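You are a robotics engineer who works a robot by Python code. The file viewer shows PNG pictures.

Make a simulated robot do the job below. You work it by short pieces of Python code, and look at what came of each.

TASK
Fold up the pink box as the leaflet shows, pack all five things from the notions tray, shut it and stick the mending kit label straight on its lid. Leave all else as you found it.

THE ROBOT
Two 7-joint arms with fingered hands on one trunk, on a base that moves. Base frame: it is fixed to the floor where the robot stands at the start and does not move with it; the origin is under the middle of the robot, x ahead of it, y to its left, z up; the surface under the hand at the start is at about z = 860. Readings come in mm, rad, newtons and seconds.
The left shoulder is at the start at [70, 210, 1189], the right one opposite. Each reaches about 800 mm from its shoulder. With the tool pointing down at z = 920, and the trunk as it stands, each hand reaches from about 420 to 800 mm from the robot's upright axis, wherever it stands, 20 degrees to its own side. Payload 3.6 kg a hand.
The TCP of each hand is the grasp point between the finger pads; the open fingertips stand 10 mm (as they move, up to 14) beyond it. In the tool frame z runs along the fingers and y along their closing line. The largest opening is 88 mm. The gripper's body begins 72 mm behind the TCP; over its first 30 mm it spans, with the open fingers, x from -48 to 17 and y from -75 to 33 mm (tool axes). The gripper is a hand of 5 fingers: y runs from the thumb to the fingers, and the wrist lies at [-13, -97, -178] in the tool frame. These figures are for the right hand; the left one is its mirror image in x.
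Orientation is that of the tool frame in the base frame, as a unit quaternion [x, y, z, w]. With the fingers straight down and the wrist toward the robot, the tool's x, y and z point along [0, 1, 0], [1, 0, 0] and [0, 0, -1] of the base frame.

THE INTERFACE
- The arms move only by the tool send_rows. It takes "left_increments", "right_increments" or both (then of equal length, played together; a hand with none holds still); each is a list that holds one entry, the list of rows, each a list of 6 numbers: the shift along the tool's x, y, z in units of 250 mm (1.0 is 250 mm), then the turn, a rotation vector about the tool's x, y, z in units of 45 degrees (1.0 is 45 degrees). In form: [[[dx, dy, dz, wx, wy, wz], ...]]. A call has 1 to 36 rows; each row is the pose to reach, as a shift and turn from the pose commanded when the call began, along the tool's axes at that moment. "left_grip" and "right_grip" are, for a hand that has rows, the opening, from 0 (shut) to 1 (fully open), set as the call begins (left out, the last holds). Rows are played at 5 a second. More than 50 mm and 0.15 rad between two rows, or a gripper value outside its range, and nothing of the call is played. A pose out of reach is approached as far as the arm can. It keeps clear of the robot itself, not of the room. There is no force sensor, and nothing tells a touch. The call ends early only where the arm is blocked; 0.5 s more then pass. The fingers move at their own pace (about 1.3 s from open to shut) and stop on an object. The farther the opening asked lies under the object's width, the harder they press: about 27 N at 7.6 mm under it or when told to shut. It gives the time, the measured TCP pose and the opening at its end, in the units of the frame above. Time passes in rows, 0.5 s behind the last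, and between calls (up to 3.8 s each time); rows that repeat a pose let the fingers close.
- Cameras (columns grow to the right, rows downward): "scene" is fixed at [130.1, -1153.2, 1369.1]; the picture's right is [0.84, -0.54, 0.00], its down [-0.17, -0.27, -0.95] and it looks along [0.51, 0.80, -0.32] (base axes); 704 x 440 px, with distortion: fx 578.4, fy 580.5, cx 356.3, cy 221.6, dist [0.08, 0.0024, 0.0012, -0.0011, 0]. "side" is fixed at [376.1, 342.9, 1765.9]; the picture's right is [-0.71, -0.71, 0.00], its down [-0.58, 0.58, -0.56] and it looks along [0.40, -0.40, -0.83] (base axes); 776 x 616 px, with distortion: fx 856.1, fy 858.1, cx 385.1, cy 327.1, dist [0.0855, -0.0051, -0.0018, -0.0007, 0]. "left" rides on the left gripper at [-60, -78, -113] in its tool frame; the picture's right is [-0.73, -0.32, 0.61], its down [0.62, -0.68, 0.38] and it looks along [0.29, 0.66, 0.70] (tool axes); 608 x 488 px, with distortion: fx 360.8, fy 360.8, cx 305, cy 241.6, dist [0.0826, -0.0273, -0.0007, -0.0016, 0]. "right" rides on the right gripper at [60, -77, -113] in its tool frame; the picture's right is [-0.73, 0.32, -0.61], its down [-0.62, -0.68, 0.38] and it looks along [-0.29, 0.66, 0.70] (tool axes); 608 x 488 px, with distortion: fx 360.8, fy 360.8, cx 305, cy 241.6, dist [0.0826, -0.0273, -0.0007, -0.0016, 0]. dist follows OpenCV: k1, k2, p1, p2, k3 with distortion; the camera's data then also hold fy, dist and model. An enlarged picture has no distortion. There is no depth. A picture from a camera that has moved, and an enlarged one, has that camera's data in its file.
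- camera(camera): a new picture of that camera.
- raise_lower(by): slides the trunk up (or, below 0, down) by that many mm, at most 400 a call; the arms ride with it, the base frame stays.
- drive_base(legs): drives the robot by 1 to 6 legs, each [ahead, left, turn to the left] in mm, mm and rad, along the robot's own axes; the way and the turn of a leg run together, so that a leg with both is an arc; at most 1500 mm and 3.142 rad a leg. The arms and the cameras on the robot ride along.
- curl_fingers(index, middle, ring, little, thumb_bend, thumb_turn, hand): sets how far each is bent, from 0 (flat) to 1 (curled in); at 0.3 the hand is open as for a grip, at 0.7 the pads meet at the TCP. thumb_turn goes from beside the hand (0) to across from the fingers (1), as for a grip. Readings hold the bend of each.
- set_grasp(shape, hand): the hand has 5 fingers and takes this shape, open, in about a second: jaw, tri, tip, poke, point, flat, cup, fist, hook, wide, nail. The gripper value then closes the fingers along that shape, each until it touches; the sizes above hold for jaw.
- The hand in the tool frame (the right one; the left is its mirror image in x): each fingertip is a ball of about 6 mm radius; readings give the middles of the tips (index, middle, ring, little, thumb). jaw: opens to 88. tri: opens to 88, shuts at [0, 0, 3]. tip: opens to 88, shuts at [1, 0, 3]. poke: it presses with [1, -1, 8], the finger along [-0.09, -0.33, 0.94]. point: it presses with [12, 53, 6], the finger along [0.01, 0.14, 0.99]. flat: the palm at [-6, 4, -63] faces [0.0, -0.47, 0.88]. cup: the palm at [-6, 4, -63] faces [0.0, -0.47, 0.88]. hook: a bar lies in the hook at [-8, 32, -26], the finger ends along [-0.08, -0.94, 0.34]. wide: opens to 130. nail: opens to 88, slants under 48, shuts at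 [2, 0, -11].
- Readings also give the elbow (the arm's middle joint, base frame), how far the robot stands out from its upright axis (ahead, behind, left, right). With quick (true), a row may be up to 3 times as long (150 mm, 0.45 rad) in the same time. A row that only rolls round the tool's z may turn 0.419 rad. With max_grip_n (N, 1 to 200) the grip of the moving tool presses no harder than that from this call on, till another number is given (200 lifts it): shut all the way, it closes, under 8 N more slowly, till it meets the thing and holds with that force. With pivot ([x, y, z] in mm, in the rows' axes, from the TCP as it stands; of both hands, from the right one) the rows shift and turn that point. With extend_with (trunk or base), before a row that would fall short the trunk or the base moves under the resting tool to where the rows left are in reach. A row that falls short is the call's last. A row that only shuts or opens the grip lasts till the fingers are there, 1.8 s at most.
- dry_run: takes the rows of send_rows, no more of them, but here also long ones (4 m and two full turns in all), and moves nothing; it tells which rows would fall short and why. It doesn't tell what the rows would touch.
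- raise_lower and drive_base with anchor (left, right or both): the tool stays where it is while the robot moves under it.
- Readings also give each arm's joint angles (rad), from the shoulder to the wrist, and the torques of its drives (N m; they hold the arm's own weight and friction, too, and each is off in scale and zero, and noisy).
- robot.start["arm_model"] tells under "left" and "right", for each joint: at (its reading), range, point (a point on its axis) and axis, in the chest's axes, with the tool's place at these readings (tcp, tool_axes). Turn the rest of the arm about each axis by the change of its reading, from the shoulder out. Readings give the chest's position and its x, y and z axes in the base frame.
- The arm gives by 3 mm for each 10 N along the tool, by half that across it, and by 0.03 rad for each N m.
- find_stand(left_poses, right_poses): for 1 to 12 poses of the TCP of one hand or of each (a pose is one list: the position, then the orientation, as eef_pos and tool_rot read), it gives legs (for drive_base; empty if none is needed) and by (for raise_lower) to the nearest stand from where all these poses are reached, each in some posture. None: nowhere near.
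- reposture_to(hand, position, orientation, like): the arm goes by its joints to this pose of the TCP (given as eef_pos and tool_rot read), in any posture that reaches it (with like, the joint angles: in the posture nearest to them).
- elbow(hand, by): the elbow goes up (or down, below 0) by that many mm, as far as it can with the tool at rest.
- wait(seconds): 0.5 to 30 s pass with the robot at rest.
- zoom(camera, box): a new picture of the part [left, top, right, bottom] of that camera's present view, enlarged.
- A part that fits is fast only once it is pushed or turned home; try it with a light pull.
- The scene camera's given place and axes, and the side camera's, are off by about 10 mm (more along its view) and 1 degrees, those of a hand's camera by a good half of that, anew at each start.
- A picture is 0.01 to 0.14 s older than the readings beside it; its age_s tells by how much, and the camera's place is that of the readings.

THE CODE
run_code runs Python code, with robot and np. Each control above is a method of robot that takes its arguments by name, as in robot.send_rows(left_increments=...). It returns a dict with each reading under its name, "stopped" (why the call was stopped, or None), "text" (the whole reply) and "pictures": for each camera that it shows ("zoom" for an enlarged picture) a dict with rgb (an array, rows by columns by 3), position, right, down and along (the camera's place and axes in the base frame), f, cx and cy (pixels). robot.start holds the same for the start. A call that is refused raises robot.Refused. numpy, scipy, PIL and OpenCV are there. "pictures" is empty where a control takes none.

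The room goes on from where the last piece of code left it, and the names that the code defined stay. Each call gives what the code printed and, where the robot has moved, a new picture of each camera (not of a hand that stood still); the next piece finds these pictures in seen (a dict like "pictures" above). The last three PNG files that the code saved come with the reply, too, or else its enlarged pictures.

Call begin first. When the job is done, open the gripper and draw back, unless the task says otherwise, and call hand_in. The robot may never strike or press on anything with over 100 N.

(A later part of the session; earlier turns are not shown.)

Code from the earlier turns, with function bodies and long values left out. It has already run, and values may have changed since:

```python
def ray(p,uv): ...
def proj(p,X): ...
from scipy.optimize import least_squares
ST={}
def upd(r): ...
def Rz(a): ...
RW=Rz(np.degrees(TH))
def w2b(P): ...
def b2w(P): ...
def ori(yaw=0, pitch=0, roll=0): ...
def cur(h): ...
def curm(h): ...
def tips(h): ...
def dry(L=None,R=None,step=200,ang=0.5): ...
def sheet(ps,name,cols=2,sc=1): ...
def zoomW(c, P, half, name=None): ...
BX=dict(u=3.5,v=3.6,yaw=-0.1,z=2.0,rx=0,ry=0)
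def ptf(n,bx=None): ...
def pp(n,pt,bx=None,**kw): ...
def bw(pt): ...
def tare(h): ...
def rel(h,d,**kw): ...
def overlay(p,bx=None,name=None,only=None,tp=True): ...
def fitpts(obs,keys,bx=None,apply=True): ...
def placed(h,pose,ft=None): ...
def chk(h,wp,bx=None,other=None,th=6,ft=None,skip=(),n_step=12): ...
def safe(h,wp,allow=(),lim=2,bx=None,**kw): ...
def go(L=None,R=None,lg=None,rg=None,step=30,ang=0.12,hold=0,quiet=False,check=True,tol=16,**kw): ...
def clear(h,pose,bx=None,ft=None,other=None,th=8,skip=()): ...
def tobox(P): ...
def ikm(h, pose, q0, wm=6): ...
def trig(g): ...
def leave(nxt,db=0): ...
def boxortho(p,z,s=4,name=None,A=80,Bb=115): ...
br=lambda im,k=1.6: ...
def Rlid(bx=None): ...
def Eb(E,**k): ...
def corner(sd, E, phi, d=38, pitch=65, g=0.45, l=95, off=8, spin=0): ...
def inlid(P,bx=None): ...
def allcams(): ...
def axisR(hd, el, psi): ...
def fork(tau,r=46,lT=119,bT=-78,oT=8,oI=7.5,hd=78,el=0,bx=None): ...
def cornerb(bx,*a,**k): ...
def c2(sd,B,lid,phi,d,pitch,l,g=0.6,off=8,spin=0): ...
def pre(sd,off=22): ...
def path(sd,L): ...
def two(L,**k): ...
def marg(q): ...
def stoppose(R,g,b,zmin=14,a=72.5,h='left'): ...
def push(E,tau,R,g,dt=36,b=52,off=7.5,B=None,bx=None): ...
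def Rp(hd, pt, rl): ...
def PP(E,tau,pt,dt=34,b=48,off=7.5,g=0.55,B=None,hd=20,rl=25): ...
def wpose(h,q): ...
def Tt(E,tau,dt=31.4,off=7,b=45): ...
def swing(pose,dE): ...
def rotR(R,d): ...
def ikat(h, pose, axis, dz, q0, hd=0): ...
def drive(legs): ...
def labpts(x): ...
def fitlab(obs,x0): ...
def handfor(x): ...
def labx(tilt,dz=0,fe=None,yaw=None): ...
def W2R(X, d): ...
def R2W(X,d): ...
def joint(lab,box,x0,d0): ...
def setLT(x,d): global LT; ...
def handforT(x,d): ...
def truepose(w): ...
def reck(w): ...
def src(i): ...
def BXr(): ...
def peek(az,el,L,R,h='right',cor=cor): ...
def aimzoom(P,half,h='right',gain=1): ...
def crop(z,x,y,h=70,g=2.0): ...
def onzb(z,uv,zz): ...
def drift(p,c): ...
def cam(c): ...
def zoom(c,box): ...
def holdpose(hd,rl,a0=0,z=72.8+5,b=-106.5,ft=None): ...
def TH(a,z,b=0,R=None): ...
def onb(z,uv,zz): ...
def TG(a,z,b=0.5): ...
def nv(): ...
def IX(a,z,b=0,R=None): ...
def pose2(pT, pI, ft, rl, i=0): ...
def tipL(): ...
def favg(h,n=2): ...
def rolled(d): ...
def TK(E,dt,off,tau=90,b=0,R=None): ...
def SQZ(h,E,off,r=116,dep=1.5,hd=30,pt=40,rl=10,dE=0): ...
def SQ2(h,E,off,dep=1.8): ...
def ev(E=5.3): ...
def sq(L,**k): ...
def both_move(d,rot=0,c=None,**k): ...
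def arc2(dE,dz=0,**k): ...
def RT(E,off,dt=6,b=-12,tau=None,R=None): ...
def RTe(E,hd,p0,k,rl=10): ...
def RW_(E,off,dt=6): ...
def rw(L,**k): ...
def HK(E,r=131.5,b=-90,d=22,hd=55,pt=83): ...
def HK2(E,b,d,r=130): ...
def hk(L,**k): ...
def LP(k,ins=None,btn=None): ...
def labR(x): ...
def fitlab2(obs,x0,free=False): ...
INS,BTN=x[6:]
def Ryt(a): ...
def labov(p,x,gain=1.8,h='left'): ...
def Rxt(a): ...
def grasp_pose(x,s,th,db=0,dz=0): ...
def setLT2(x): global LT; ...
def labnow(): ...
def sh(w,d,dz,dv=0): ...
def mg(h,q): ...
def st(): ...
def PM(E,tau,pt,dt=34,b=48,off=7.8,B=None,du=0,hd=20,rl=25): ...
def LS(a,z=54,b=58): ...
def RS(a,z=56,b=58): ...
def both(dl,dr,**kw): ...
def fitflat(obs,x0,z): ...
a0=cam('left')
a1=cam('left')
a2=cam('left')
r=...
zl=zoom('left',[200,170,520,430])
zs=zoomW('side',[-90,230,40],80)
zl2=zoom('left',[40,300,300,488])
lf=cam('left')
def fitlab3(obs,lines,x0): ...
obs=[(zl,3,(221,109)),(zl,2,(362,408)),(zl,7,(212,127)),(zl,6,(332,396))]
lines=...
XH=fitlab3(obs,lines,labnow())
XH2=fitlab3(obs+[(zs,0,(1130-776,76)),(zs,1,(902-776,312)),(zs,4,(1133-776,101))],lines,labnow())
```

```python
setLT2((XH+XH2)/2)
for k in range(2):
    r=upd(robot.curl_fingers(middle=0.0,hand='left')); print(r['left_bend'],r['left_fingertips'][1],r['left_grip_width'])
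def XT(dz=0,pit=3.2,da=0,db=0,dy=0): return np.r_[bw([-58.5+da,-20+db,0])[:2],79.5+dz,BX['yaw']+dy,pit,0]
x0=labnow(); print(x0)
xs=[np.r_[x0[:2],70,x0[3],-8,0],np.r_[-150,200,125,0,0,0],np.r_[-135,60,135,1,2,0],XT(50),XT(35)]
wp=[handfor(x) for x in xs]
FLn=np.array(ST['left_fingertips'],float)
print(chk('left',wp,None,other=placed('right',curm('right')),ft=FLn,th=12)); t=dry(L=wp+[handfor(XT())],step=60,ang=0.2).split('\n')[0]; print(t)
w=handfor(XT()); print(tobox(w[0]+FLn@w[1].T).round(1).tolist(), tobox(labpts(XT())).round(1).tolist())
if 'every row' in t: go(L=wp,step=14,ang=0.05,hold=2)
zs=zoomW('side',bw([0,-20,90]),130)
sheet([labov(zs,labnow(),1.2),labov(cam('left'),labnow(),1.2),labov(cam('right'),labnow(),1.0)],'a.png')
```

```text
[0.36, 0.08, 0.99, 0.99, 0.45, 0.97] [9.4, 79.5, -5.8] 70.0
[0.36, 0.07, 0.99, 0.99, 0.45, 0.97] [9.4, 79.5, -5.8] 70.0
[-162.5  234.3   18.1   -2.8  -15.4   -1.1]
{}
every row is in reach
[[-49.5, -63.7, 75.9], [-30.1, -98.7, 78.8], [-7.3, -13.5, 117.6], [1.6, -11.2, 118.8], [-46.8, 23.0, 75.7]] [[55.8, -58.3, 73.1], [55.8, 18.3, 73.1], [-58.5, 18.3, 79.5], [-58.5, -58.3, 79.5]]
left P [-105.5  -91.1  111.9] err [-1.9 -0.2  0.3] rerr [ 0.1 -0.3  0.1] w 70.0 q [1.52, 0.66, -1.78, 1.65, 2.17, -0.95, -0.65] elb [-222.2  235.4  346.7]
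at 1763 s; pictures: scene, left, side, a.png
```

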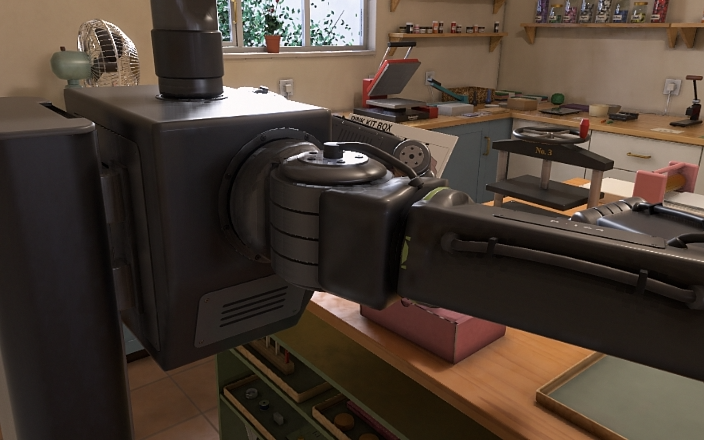

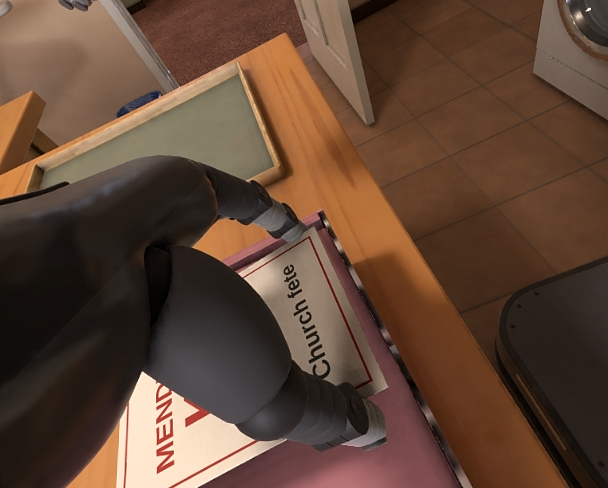

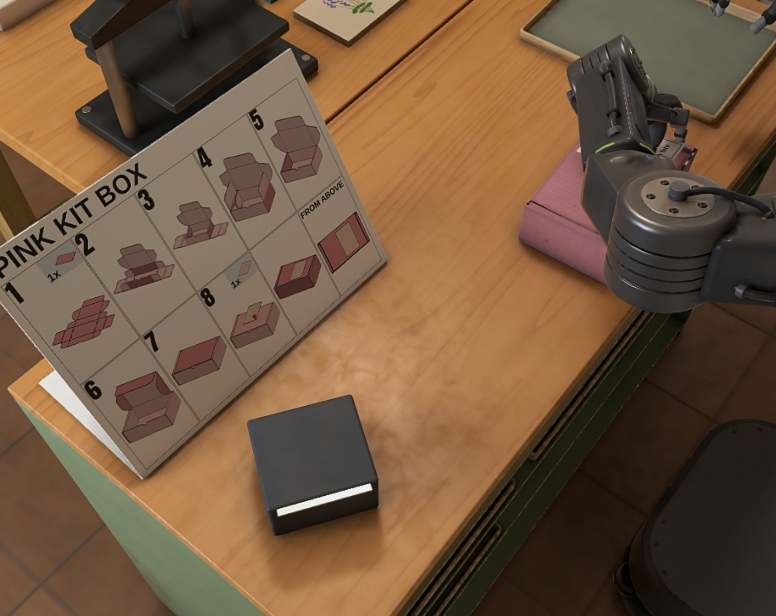

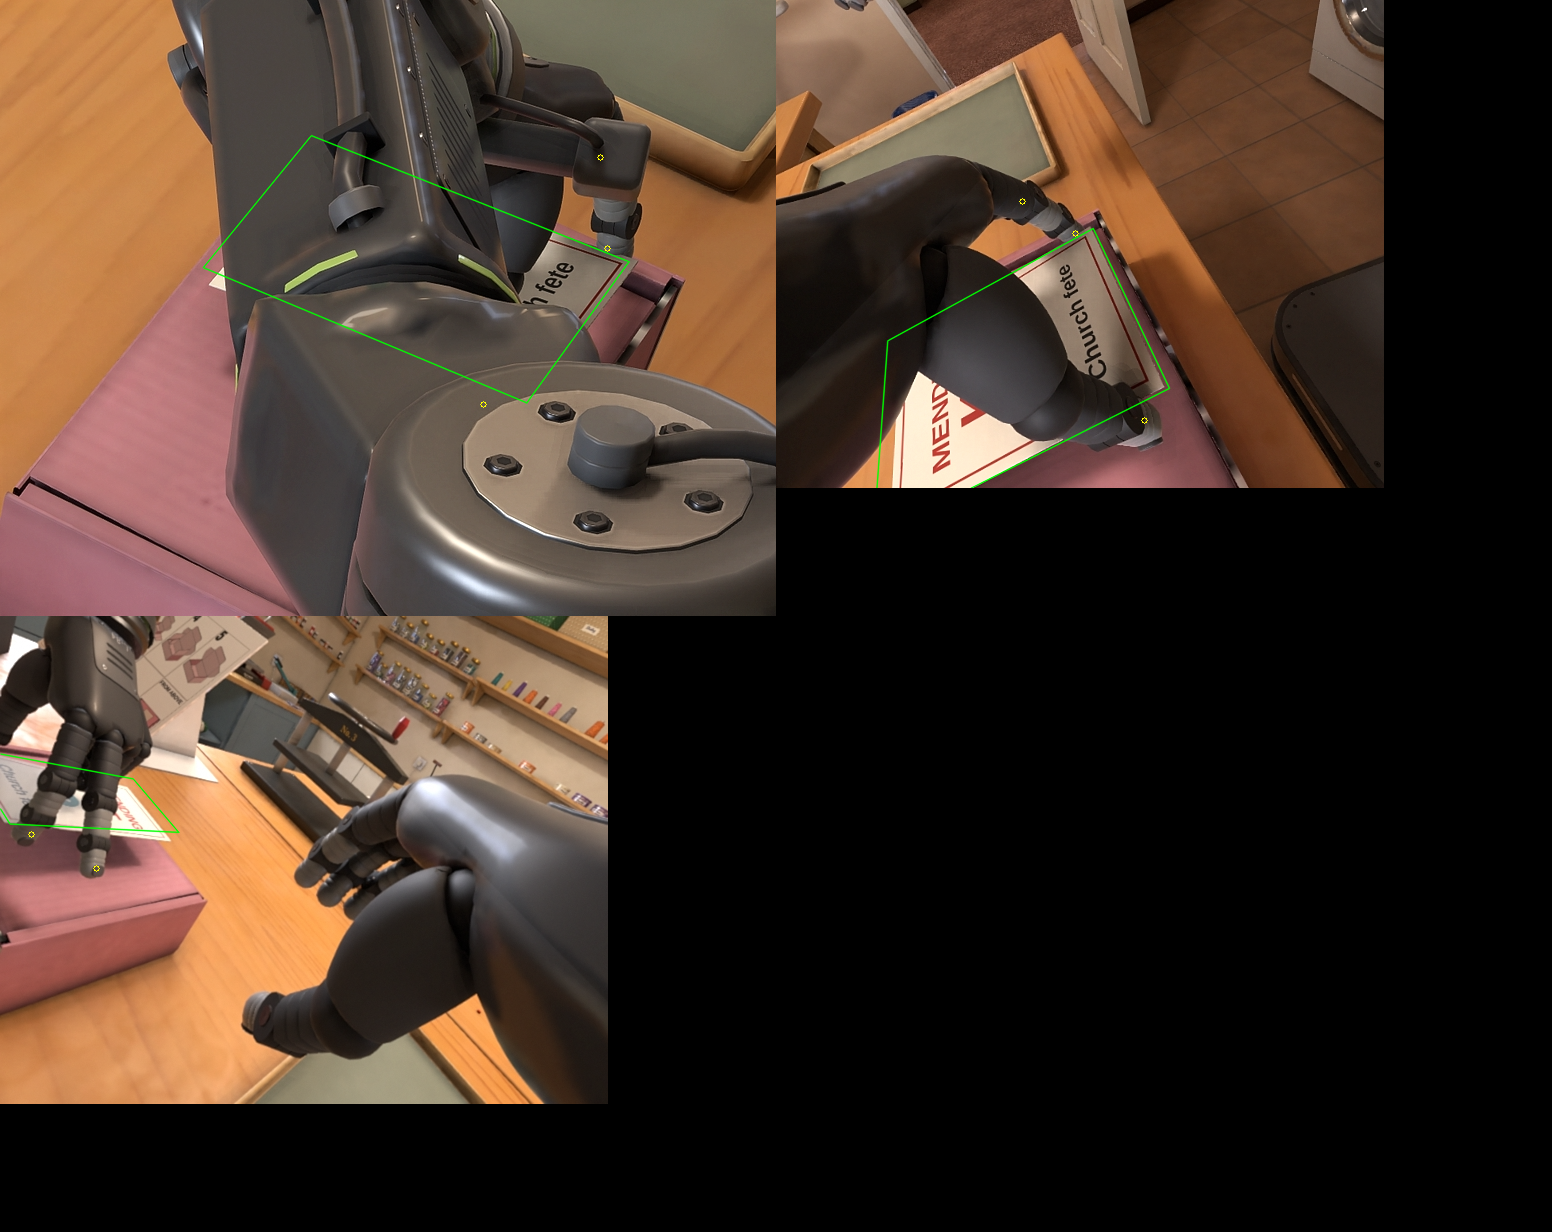

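```python
p=cam('right'); Pm,Rm=curm('right')
Oc=Rm.T@(b2w(p['position'])-Pm); dpx=ray(p,[(160,190)])[0]; dT=Rm.T@(RW.T@dpx); dT/=np.linalg.norm(dT)
def viewpose(R,T,D): return (np.array(T,float)-R@(Oc+dT*D),R)
q0=np.array(ST['right_joint angles']); SLh=placed('left',curm('left'))
res=[]
for hd in (45,60,75,90):
  for pt in (10,25,40):
    for rl in (0,15,30):
        w=viewpose(Rp(hd,pt,rl),bw([0,-30,75]),270); q,e=ikm('right',w,q0)
        c=clear('right',w,th=25,other=SLh)
        if e<1 and not c and mg('right',q)>0.25: print(hd,pt,rl,w[0].round(),'cam',tobox(w[0]+w[1]@Oc).round(),np.round(q,1).tolist(),mg('right',q))
```

```text
45 10 0 [ -66. -227.  164.] cam [-123. -180.  263.] [1.4, 0.9, -1.5, 2.1, 1.1, -0.8, 0.4] 0.43
45 10 15 [ -45. -240.  139.] cam [ -81. -218.  251.] [1.2, 0.9, -1.4, 1.8, 1.6, -0.7, -0.0] 0.67
45 10 30 [ -29. -248.  110.] cam [ -42. -251.  224.] [1.0, 0.8, -1.2, 1.5, 2.0, -0.9, -0.4] 0.51
45 25 0 [ -79. -242.  135.] cam [-152. -210.  207.] [1.0, 1.1, -1.3, 2.2, 0.8, -0.5, 0.5] 0.34
45 25 15 [ -54. -250.  113.] cam [-109. -246.  195.] [0.8, 1.0, -1.1, 1.9, 1.7, -0.5, -0.4] 0.64
45 25 30 [ -33. -252.   85.] cam [ -65. -274.  171.] [0.7, 0.8, -0.8, 1.5, 2.0, -0.9, -0.7] 0.53
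45 40 0 [ -87. -250.  102.] cam [-171. -229.  142.] [0.5, 1.1, -1.0, 2.1, 0.5, -0.1, 0.5] 0.4
45 40 15 [ -58. -255.   83.] cam [-125. -262.  132.] [1.1, 1.0, -1.6, 1.8, 0.3, 0.3, 1.1] 0.72
60 10 0 [ -33. -224.  164.] cam [ -79. -207.  263.] [1.4, 0.8, -1.4, 1.8, 1.6, -0.8, -0.2] 0.63
60 10 15 [  -9. -232.  139.] cam [ -30. -233.  251.] [1.3, 0.7, -1.3, 1.5, 2.0, -1.0, -0.5] 0.46
60 25 0 [ -42. -242.  135.] cam [-100. -243.  207.] [1.0, 1.0, -1.1, 1.9, 1.7, -0.6, -0.5] 0.64
60 25 15 [ -15. -244.  113.] cam [ -49. -267.  195.] [0.9, 0.8, -1.0, 1.5, 2.0, -0.9, -0.8] 0.51
60 40 0 [ -47. -252.  102.] cam [-114. -266.  142.] [1.2, 1.0, -1.6, 1.8, 0.1, 0.3, 1.1] 0.72
60 40 15 [ -18. -249.   83.] cam [ -61. -287.  132.] [1.1, 0.8, -1.6, 1.4, -0.1, 0.7, 1.4] 0.69
75 10 0 [  -1. -213.  164.] cam [ -31. -221.  263.] [1.4, 0.7, -1.4, 1.5, 1.9, -0.9, -0.7] 0.46
75 25 0 [  -6. -232.  135.] cam [ -42. -262.  207.] [1.5, 0.8, -1.8, 1.5, -0.5, 0.7, 1.8] 0.76
75 40 0 [  -8. -243.  102.] cam [ -49. -287.  142.] [1.2, 0.8, -1.6, 1.4, -0.2, 0.8, 1.3] 0.66
90 25 0 [  27. -214.  135.] cam [  20. -265.  207.] [1.5, 0.5, -1.8, 1.0, -0.4, 1.1, 1.5] 0.34
at 1763 s; pictures: none, as the robot has not moved
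```

```python
WV=viewpose(Rp(62,22,10),bw([0,-30,75]),280)
safe('right',[(WV[0]+[-20,-20,35],Rp(50,23,11)),WV],step=25,hold=1)
rt=cam('right'); zr=zoom('right',[10,60,330,320]); zl=zoom('left',[200,170,520,430]); zl2=zoom('left',[60,300,320,488])
sheet([br(zr['rgb'],1.1),br(zl['rgb'],1.4),br(zl2['rgb'],1.3),labov(overlay(rt,only=['F','lid','sR']) if False else rt,labnow(),1.0)],'a.png')
```

```text
right P [ -19.4 -246.8  133.2] err [-0.1  1.7  1.6] rerr [ 0.1  0.2 -0.1] w 48.2 q [1.29, 0.88, -1.5, 1.59, 2.27, -0.67, -0.9] elb [-285.2 -567.4  303.9]
at 1765 s; pictures: scene, right, side, a.png
```

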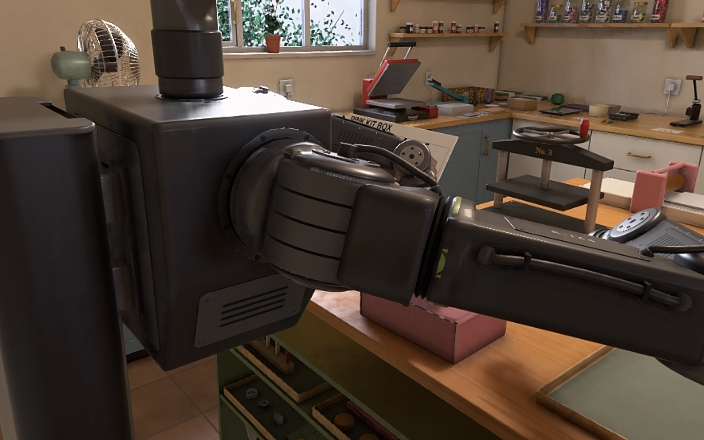

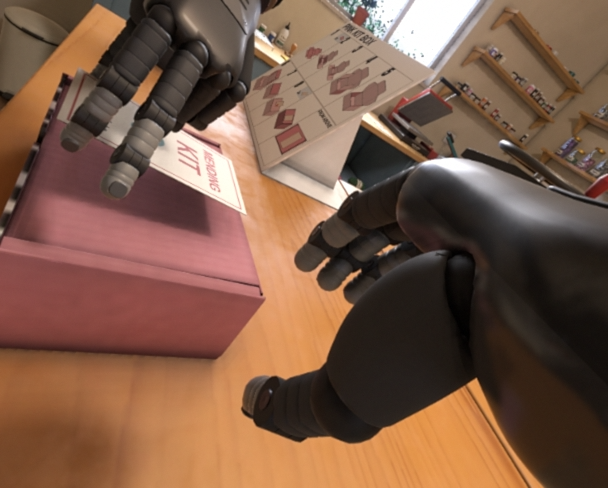

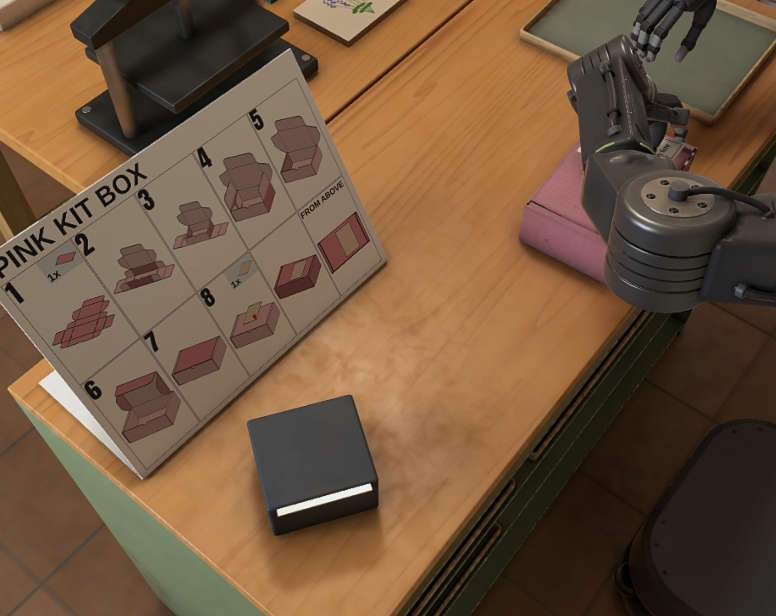

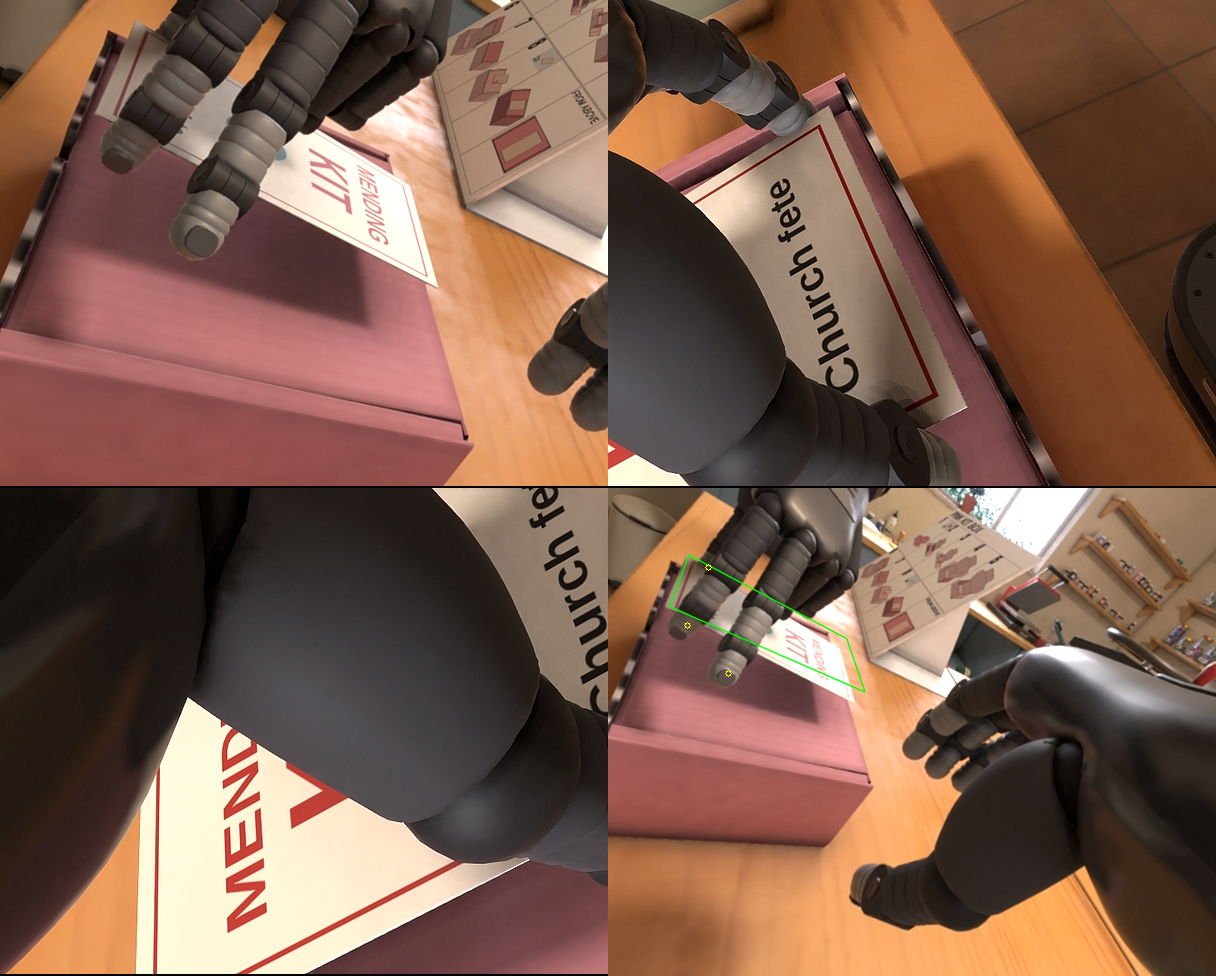

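```python
oR=[(zr,0,(438,288)),(zr,1,(411,186)),(zr,3,(96,115)),(zr,4,(427,276)),(zr,5,(405,189)),(zr,7,(111,114))]
XR=fitlab3(oR,[],labnow())
oL=[(zl,3,(826-608,108)),(zl,2,(967-608,406)),(zl,7,(819-608,125)),(zl,6,(936-608,395))]
lL=[(zl2,(0,1),(139,830-488)),(zl2,(0,1),(136,972-488)),(zl2,(4,5),(158,768-488)),(zl2,(4,5),(156,972-488)),(zl2,(1,2),(527,859-488)),(zl2,(1,2),(317,972-488)),(zl2,(5,6),(460,862-488)),(zl2,(5,6),(246,972-488)),(zl,(0,3),(683-608,194)),(zl,(4,7),(692-608,201))]
XLf=fitlab3(oL,lL,labnow())
bR=fitpts([(zr,'sR',(71,-177.5),(473,445)),(zr,'lid',(139.5,-97),(462,423)),(zr,'sL',(71,177.5),(389,157)),(zr,'F',(-139,105),(110,33)),(rt,'sR',(71,-108),(216,357))],['u','v','yaw','z'],apply=False)
print('box',BX['u'],BX['v'],BX['yaw'],BX['z'])
for nm,x in (('right',XR),('left',XLf),('now',labnow())): print(nm,tobox(labpts(x)).round(1).tolist(),x[3:].round(1))
def ov2(p,x,gain=1.2):
    q=dict(p); q['rgb']=overlay(p,only=['F','lid','sR','sL']); 
    if isinstance(q['rgb'],dict): q=q['rgb']
    return labov(q,x,gain)
sheet([ov2(zr,XLf,1.0),ov2(zl,XLf,1.2),ov2(zl2,XLf,1.2),ov2(cam('left'),XLf)],'a.png')
```

```text
[-121.29, -91.53, 112.79, 1.06, 7.07, -0.34] [-0.0, -0.1, 0.1, 0.6, -0.6, -0.4, 0.0, 0.1, -0.2, -0.8, 0.7, 0.5]
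[-119.29, -93.32, 116.02, 2.59, 7.53, -0.72] [0.1, -0.7, 0.1, 0.1, -0.4, 0.3, 0.0, -0.1, -0.0, -0.2, 0.3, 0.0, 0.2, -0.5, -0.0, 0.1, 0.1, 0.5]
{'u': -60.9, 'v': -69.4, 'yaw': 2.8, 'z': 1.0} res mm [0.4, 2.0, 1.1, 0.9, 1.2]
box -61.1 -69.2 2.7 2
right [[51.3, -61.0, 98.9], [53.5, 15.6, 98.5], [-60.1, 18.8, 112.6], [-62.2, -57.8, 113.0]] [ 1.1  7.1 -0.3]
left [[54.2, -59.9, 101.5], [54.3, 16.7, 100.5], [-59.3, 16.9, 115.5], [-59.3, -59.6, 116.5]] [ 2.6  7.5 -0.7]
now [[54.1, -58.7, 108.9], [54.0, 17.9, 109.1], [-60.4, 17.7, 114.9], [-60.3, -58.9, 114.8]] [2.8 2.9 0.1]
at 1765 s; pictures: a.png
```

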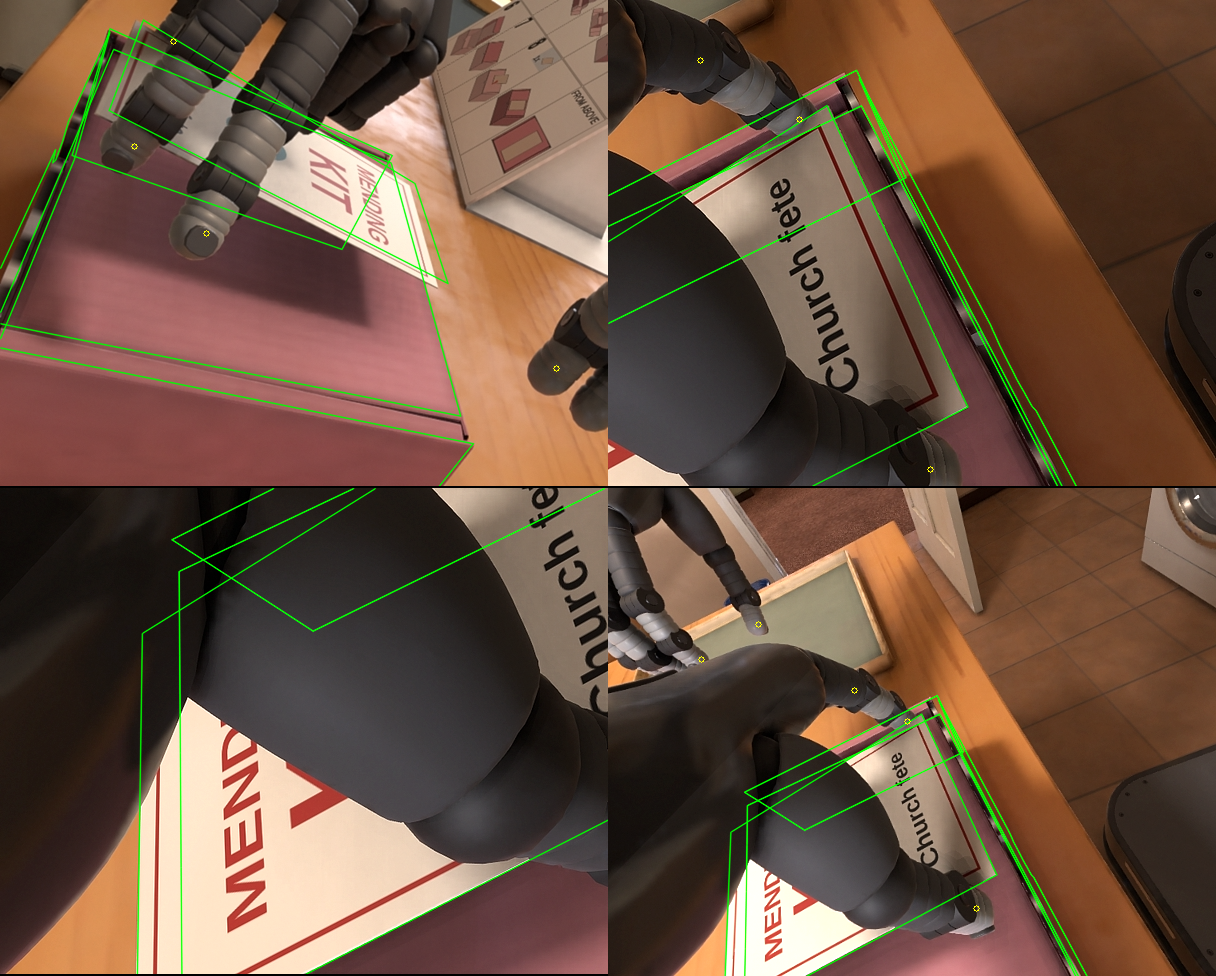

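```python
XA=XLf.copy(); XA[:2]=bw([-61.8,-20.5,0])[:2]; XA[2]=114.5; XA[3]=2.1; XA[4]=7.4; XA[5]=-0.5
setLT2(XA); OL=cur('left')[0]-curm('left')[0]
def goX(x,**kw):
    w=handfor(x); go(L=[(w[0]+OL,w[1])],**kw)
goX(XT(20,pit=4),step=4,ang=0.03,quiet=True); goX(XT(6,pit=4),step=4,hold=2); tare('left')
print(tobox(tips('left')[[0,1,4]]).round(1).tolist(),tobox(labpts(labnow())).round(1).tolist())
rt=cam('right'); zr=zoom('right',[0,70,300,314]); zl=zoom('left',[200,170,520,430]); zl2=zoom('left',[60,300,320,488])
sheet([br(zr['rgb'],1.1),br(zl['rgb'],1.5),br(zl2['rgb'],1.3),ov2(zr,labnow(),1.0)],'a.png')
```

```text
left P [-99.1 -91.7  83.9] err [ 1.2 -1.7  0.3] rerr [ 0.3  0.  -0.2] w 70.0 q [1.49, 0.65, -1.8, 1.65, 2.09, -0.88, -0.65] elb [-218.5  234.2  332. ]
[[-44.6, -64.7, 82.2], [-25.2, -99.7, 85.8], [-42.5, 21.9, 83.4]] [[58.5, -59.9, 77.2], [58.9, 16.7, 77.6], [-55.4, 17.2, 85.6], [-55.7, -59.4, 85.2]]
at 1767 s; pictures: scene, left, side, a.png
```

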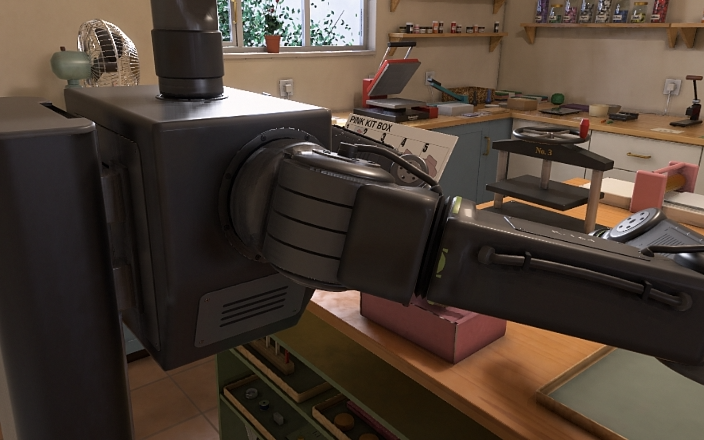

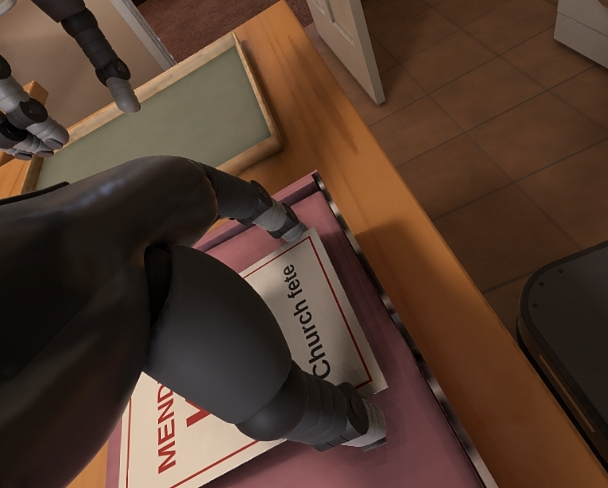

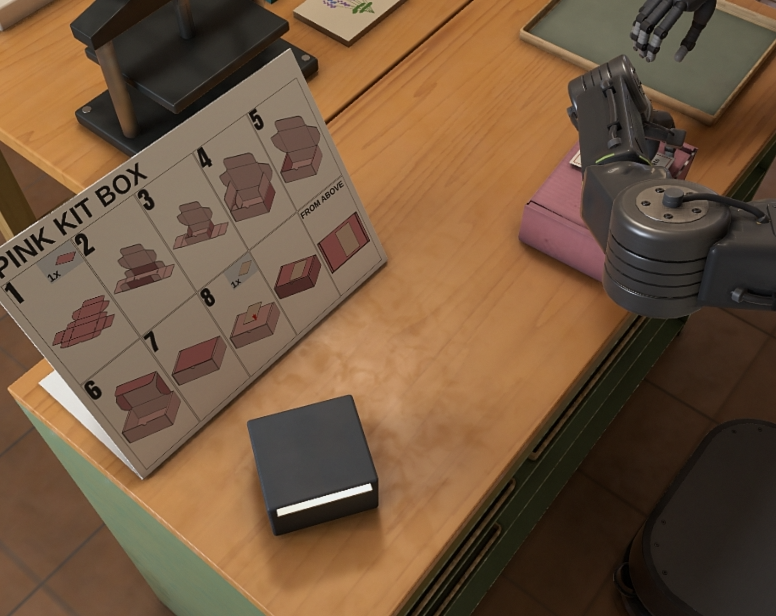

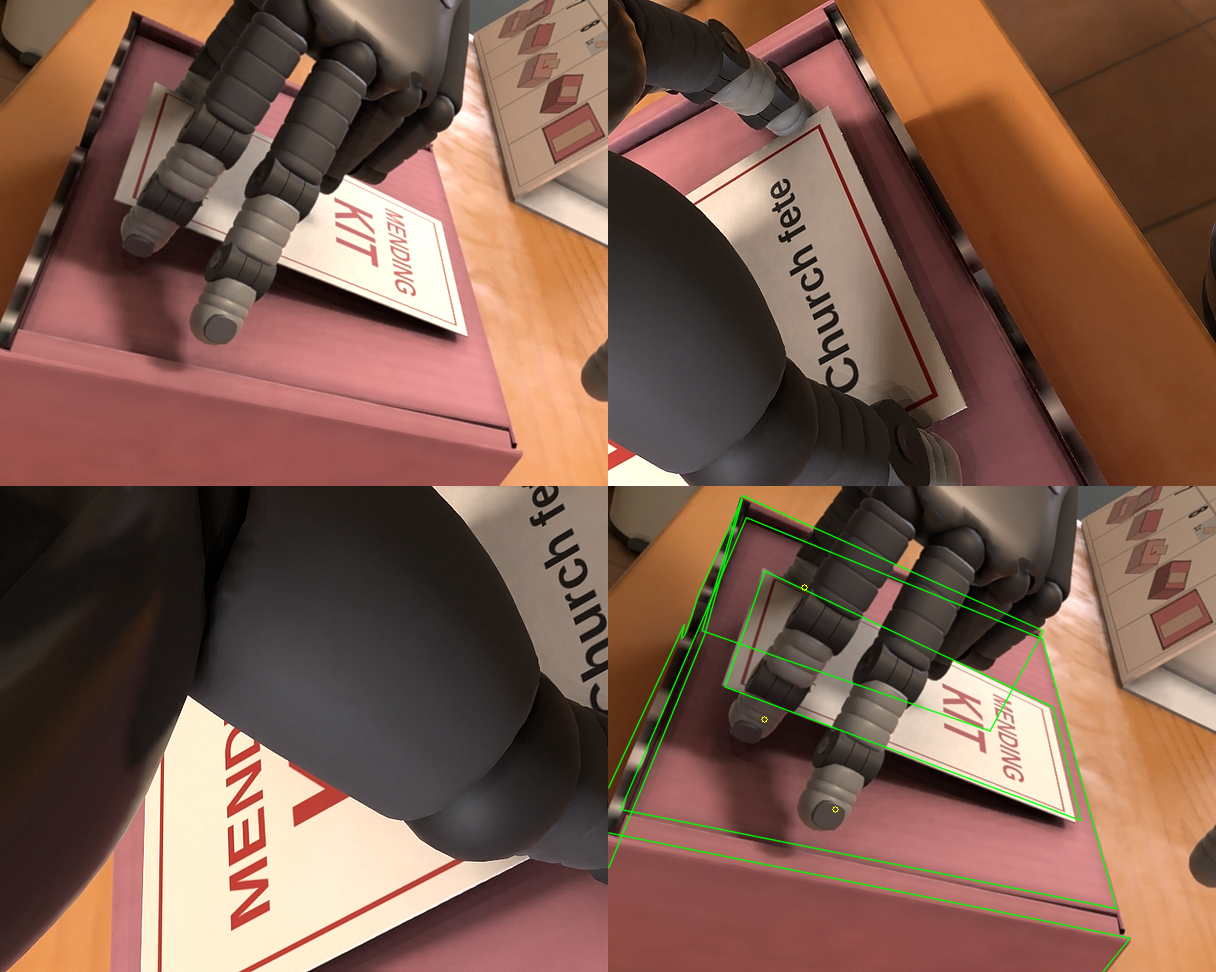

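```python
XR=fitlab3([(zr,0,(467,336)),(zr,1,(441,221)),(zr,2,(155,83)),(zr,3,(114,200)),(zr,4,(457,324)),(zr,5,(434,223))],[],labnow())
bR=fitpts([(zr,'sR',(71,-177.5),(522,452)),(zr,'lid',(139.5,-97,-1.5),(510,428)),(zr,'lid',(139.5,97,-1.5),(433,150)),(zr,'lid',(275,97,-1.5),(137,38)),(zr,'F',(-139,105),(134,14)),(zr,'sR',(-71,-177.5),(2,352))],['u','v','yaw','z','lid'],apply=False)
def rel_(x,b):
    P=(labpts(x)-[b['u'],b['v'],0])@Rz(b['yaw']); return P.round(1).tolist(),round(x[3]-b['yaw'],1)
print(rel_(XR,bR))
oL=[(zl,3,(829-608,108)),(zl,2,(967-608,406)),(zl,7,(820-608,125)),(zl,6,(936-608,395))]
lL=[(zl2,(0,1),(145,800-486)),(zl2,(0,1),(141,970-486)),(zl2,(4,5),(162,762-486)),(zl2,(4,5),(161,970-486)),(zl2,(1,2),(527,857-486)),(zl2,(1,2),(321,970-486)),(zl2,(5,6),(460,860-486)),(zl2,(5,6),(251,970-486)),(zl,(0,3),(683-608,195)),(zl,(4,7),(693-608,202))]
XLf=fitlab3(oL,lL,labnow()); print(rel_(XLf,BX))
def onlid(p,uv):
    R,t=ptf('lid',BX); n=R[:,2]; t=t+R@[0,0,-1.5]; o=b2w(p['position']); d=RW.T@ray(p,[uv])[0]
    return tobox(o+d*((t-o)@n)/(d@n)).round(1)
print('back edge',onlid(zl2,(114,850-486)),onlid(zl2,(111,970-486)),'far edge',onlid(zl2,(145,800-486)),onlid(zl2,(141,970-486)))
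print('front edge',onlid(zl,(838-608,42)),onlid(zl,(1088-608,484)),'right edge',onlid(zl,(640-608,170)))
print('R: back',onlid(zr,(510,428)),onlid(zr,(433,150)),'far',onlid(zr,(467,336)),onlid(zr,(441,221)))
```

```text
[-116.19, -92.0, 85.03, 2.56, 4.68, 0.76] [0.2, -0.1, 0.0, 0.1, -0.0, 0.0, 0.0, -0.0, -0.3, 0.2, -0.0, -0.2]
{'u': -59.4, 'v': -66.8, 'yaw': 3.6, 'z': -0.7, 'lid': 91.8} res mm [0.7, 3.1, 0.8, 0.0, 1.8, 1.2]
([[55.1, -62.0, 75.2], [56.6, 14.6, 76.2], [-57.5, 16.7, 85.5], [-59.0, -59.9, 84.5]], np.float64(-1.0))
[-115.37, -93.06, 88.59, 2.92, 4.87, 0.15] [-0.2, -0.7, 0.2, 0.1, -0.3, 0.2, 0.1, -0.1, 0.0, -0.1, 0.1, 0.1, 0.3, -0.6, 0.0, -0.1, 0.3, 0.5]
([[58.9, -59.1, 78.8], [58.6, 17.5, 79.0], [-55.5, 17.0, 88.7], [-55.2, -59.6, 88.5]], np.float64(0.2))
back edge [ 70.6 -19.3  73.9] [70.2  1.2 73.9] far edge [ 63.6 -26.   73.7] [63.8  3.4 73.7]
front edge [-63.7 -97.   69.2] [-67.1  31.9  69.1] right edge [  6.2 -88.1  71.7]
R: back [  66.9 -101.2   73.8] [66.5 96.  73.8] far [ 58.9 -56.7  73.5] [60.2 23.3 73.6]
at 1767 s; pictures: none, as the robot has not moved
```

```python
ea=Rz(BX['yaw'])@[1,0,0]; eb=Rz(BX['yaw'])@[0,1,0]
rel('left',-ea*0.8+eb*1.3+[0,0,-3.5],step=2,hold=1,quiet=True); tare('left')
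for k in range(6):
    rel('left',[0,0,-1.0],hold=1,quiet=True); f=favg('left'); T=tobox(tips('left')[[0,1,4]]); print(f.round(1),T.round(1).tolist())
    if f[2]>1.6 or min(T[0,2],T[2,2])<75.6: break
zr=zoom('right',[0,70,300,314]); zl=zoom('left',[200,170,520,430]); zl2=zoom('left',[60,300,320,488]); zr2=zoom('right',[30,140,180,260])
sheet([br(zr['rgb'],1.1),br(zl['rgb'],1.5),br(zl2['rgb'],1.3),br(zr2['rgb'],1.3)],'a.png')
```

```text
[-0.2 -0.8 -1. ] [[-47.5, -62.7, 77.8], [-28.1, -97.7, 81.4], [-45.4, 23.9, 79.0]]
[-0.1 -0.7 -0.7] [[-47.1, -63.4, 76.8], [-27.7, -98.4, 80.4], [-45.0, 23.3, 78.0]]
[-0.1 -0.1 -0.4] [[-45.5, -65.1, 76.3], [-26.0, -100.1, 79.9], [-43.4, 21.6, 77.5]]
[-0.2 -0.3 -0.2] [[-46.4, -62.4, 74.3], [-26.9, -97.4, 77.9], [-44.2, 24.2, 75.5]]
at 1773 s; pictures: scene, left, side, a.png
```

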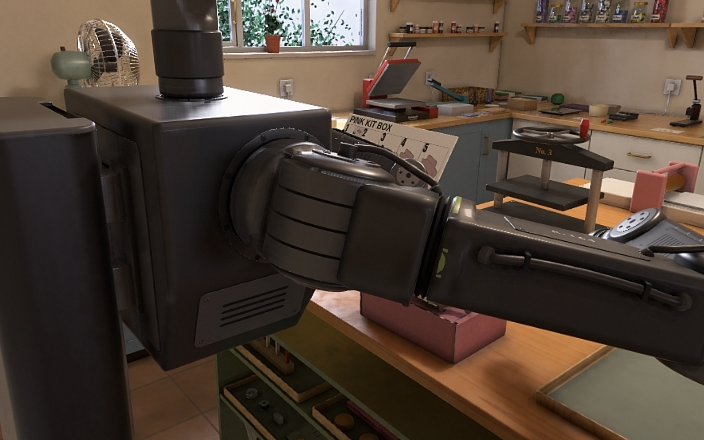

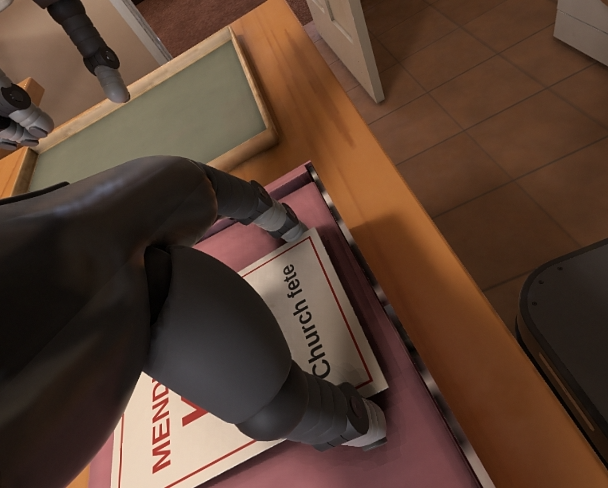

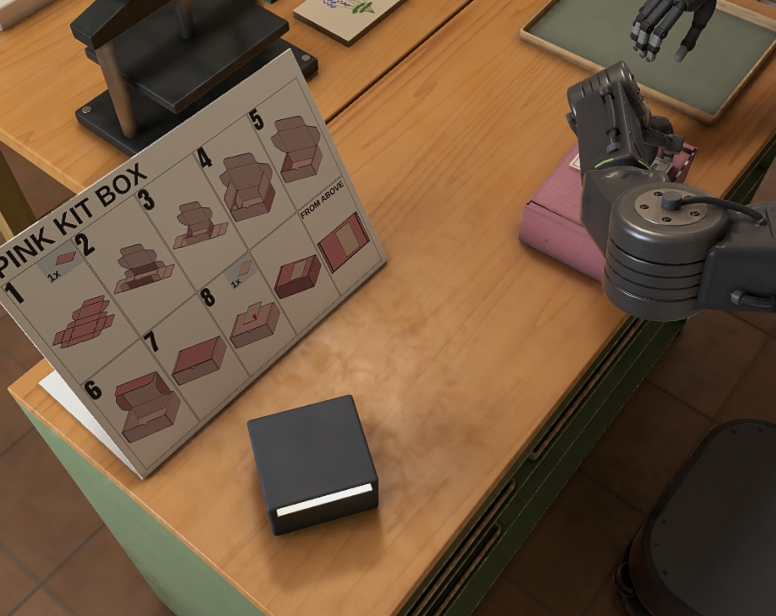

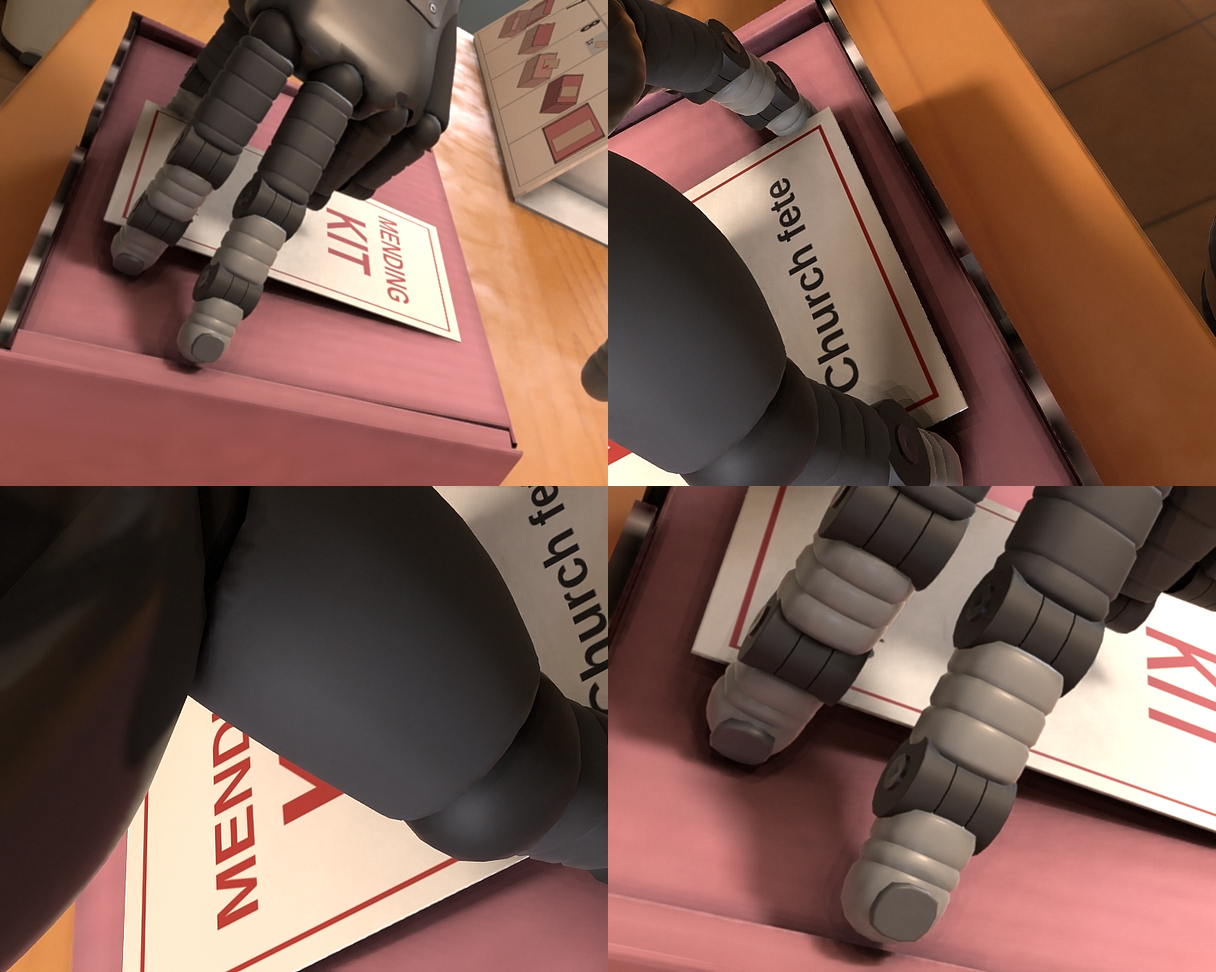

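```python
print('L back edge',onlid(zl2,(75,905-486)),onlid(zl2,(73,970-486)),'far edge',onlid(zl2,(128,830-486)),onlid(zl2,(123,970-486)))
print('R: back',onlid(zr,(510,428)),onlid(zr,(433,150)),'far',onlid(zr,(460,341)),onlid(zr,(434,226)))
XR=fitlab3([(zr,0,(460,341)),(zr,1,(434,226)),(zr,2,(146,100)),(zr,3,(103,220))],[],labnow()); print(rel_(XR,bR))
pics=[]
for k in range(3):
    r=upd(robot.curl_fingers(index=0.28,thumb_bend=0.28,hand='left')); print(r['left_bend'],r['left_grip_width'],tobox(tips('left')[[0,4]]).round(1).tolist())
    pics.append(br(zoom('right',[0,70,300,314])['rgb'],1.1))
    if r['left_grip_width']>84: break
sheet(pics+[br(cam('left')['rgb'],1.3)],'a.png')
```

```text
L back edge [70.  -7.6 73.9] [69.6  2.7 73.9] far edge [ 59.1 -16.2  73.5] [59.3  6.2 73.5]
R: back [  66.9 -101.2   73.8] [66.5 96.  73.8] far [ 55.3 -60.9  73.4] [55.9 16.6 73.4]
[-117.21, -90.55, 76.76, 2.68, 2.75, 0.96] [-0.2, -0.0, 0.2, 0.1, -0.2, -0.0, 0.2, -0.0]
([[54.5, -60.2, 70.6], [55.8, 16.4, 71.9], [-58.5, 18.2, 77.4], [-59.8, -58.4, 76.1]], np.float64(-0.9))
[0.35, 0.06, 0.99, 0.99, 0.43, 0.98] 73.6 [[-46.7, -64.4, 75.0], [-42.0, 24.8, 74.1]]
[0.37, 0.06, 0.99, 0.99, 0.43, 0.98] 70.5 [[-44.7, -61.4, 74.6], [-42.1, 24.2, 74.4]]
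[0.39, 0.06, 0.99, 0.99, 0.43, 0.98] 68.4 [[-44.6, -58.5, 74.2], [-42.0, 24.3, 74.5]]
at 1776 s; pictures: scene, side, a.png
```

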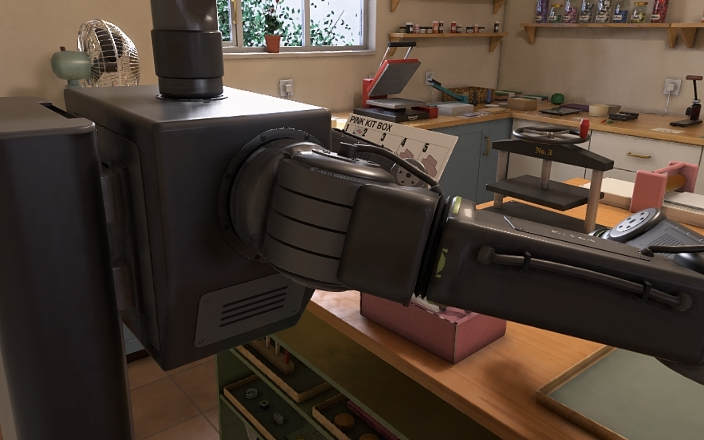

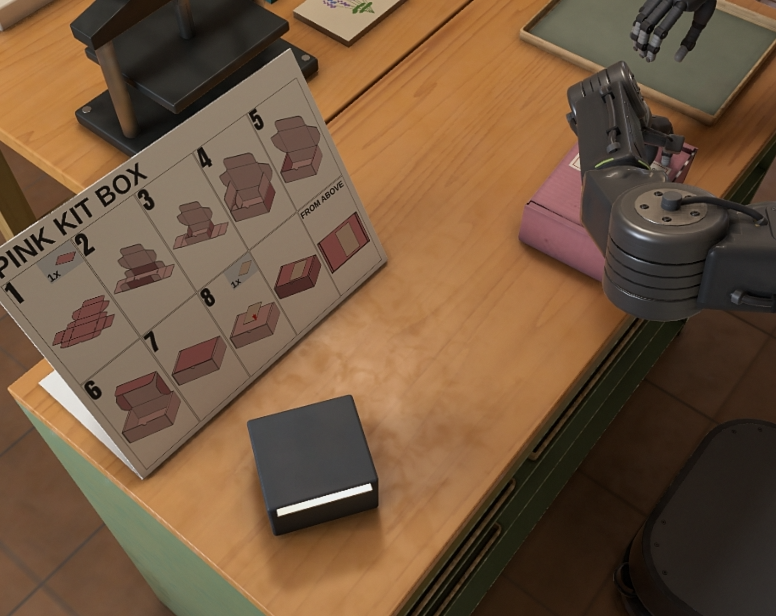

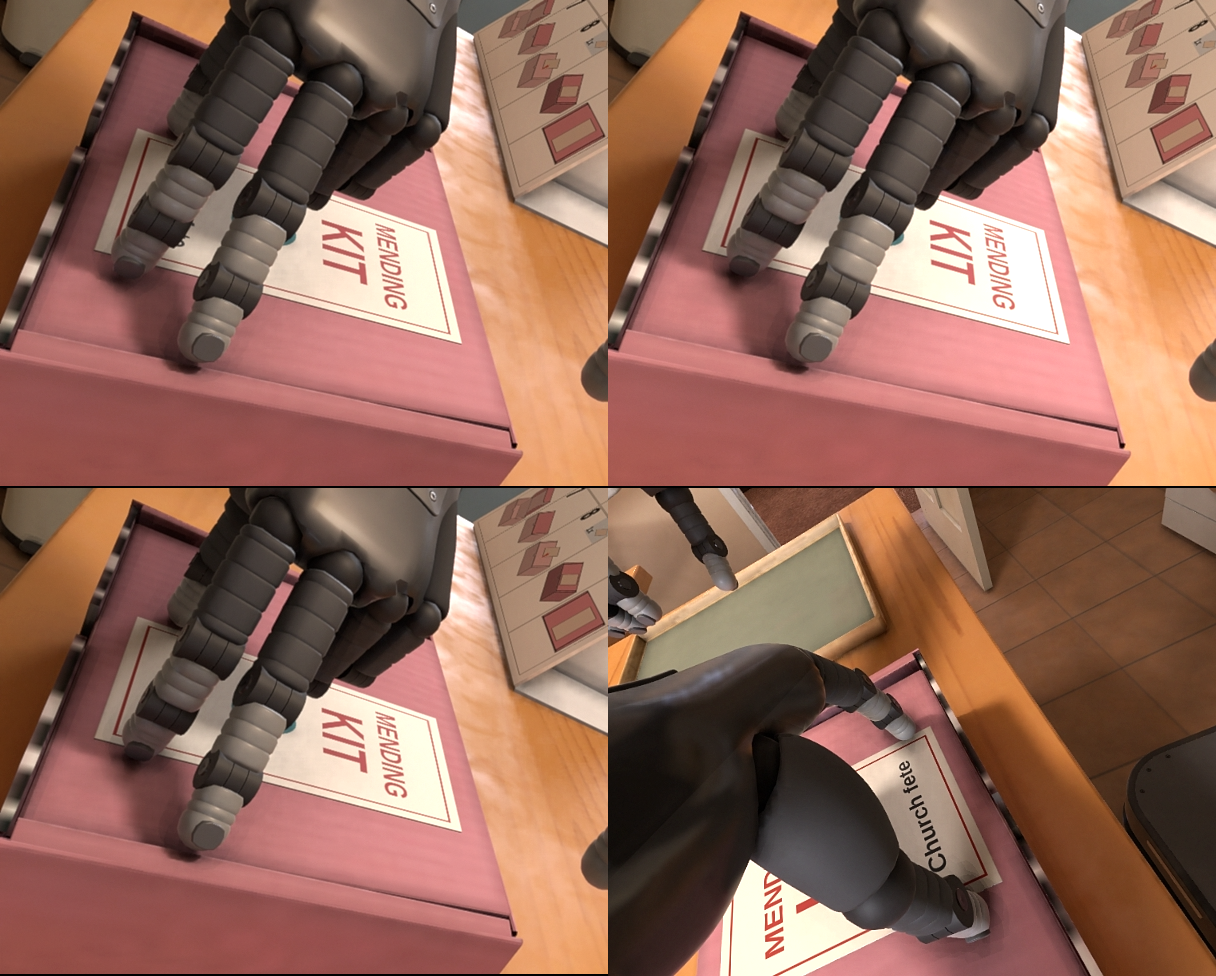

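```python
rel('left',[0,0,8],step=2,hold=1,quiet=True); rel('left',[0,0,45],step=10,hold=1,quiet=True)
go(L=[cur('left')],lg=1.0,hold=3,max_grip_n=200,quiet=True)
Pc,Rc=cur('left')
safe('left',[(Pc+[-10,100,30],Rc),(np.array([-110,190,170.]),ori(-80,0,5))],step=25,hold=1)
zs=zoomW('side',bw([0,-10,72]),125); zr=zoom('right',[0,70,300,314])
sheet([br(zs['rgb'],1.2),br(zr['rgb'],1.1)],'a.png')
```

```text
left P [-109.1  190.2  171.3] err [0.9 0.2 1.3] rerr [-0.1 -0.1 -0.1] w 80.9 q [1.54, 1.44, -1.6, 1.83, 2.09, -1.12, -1.16] elb [-410.7  372.6  365.3]
at 1788 s; pictures: scene, left, side, a.png
```

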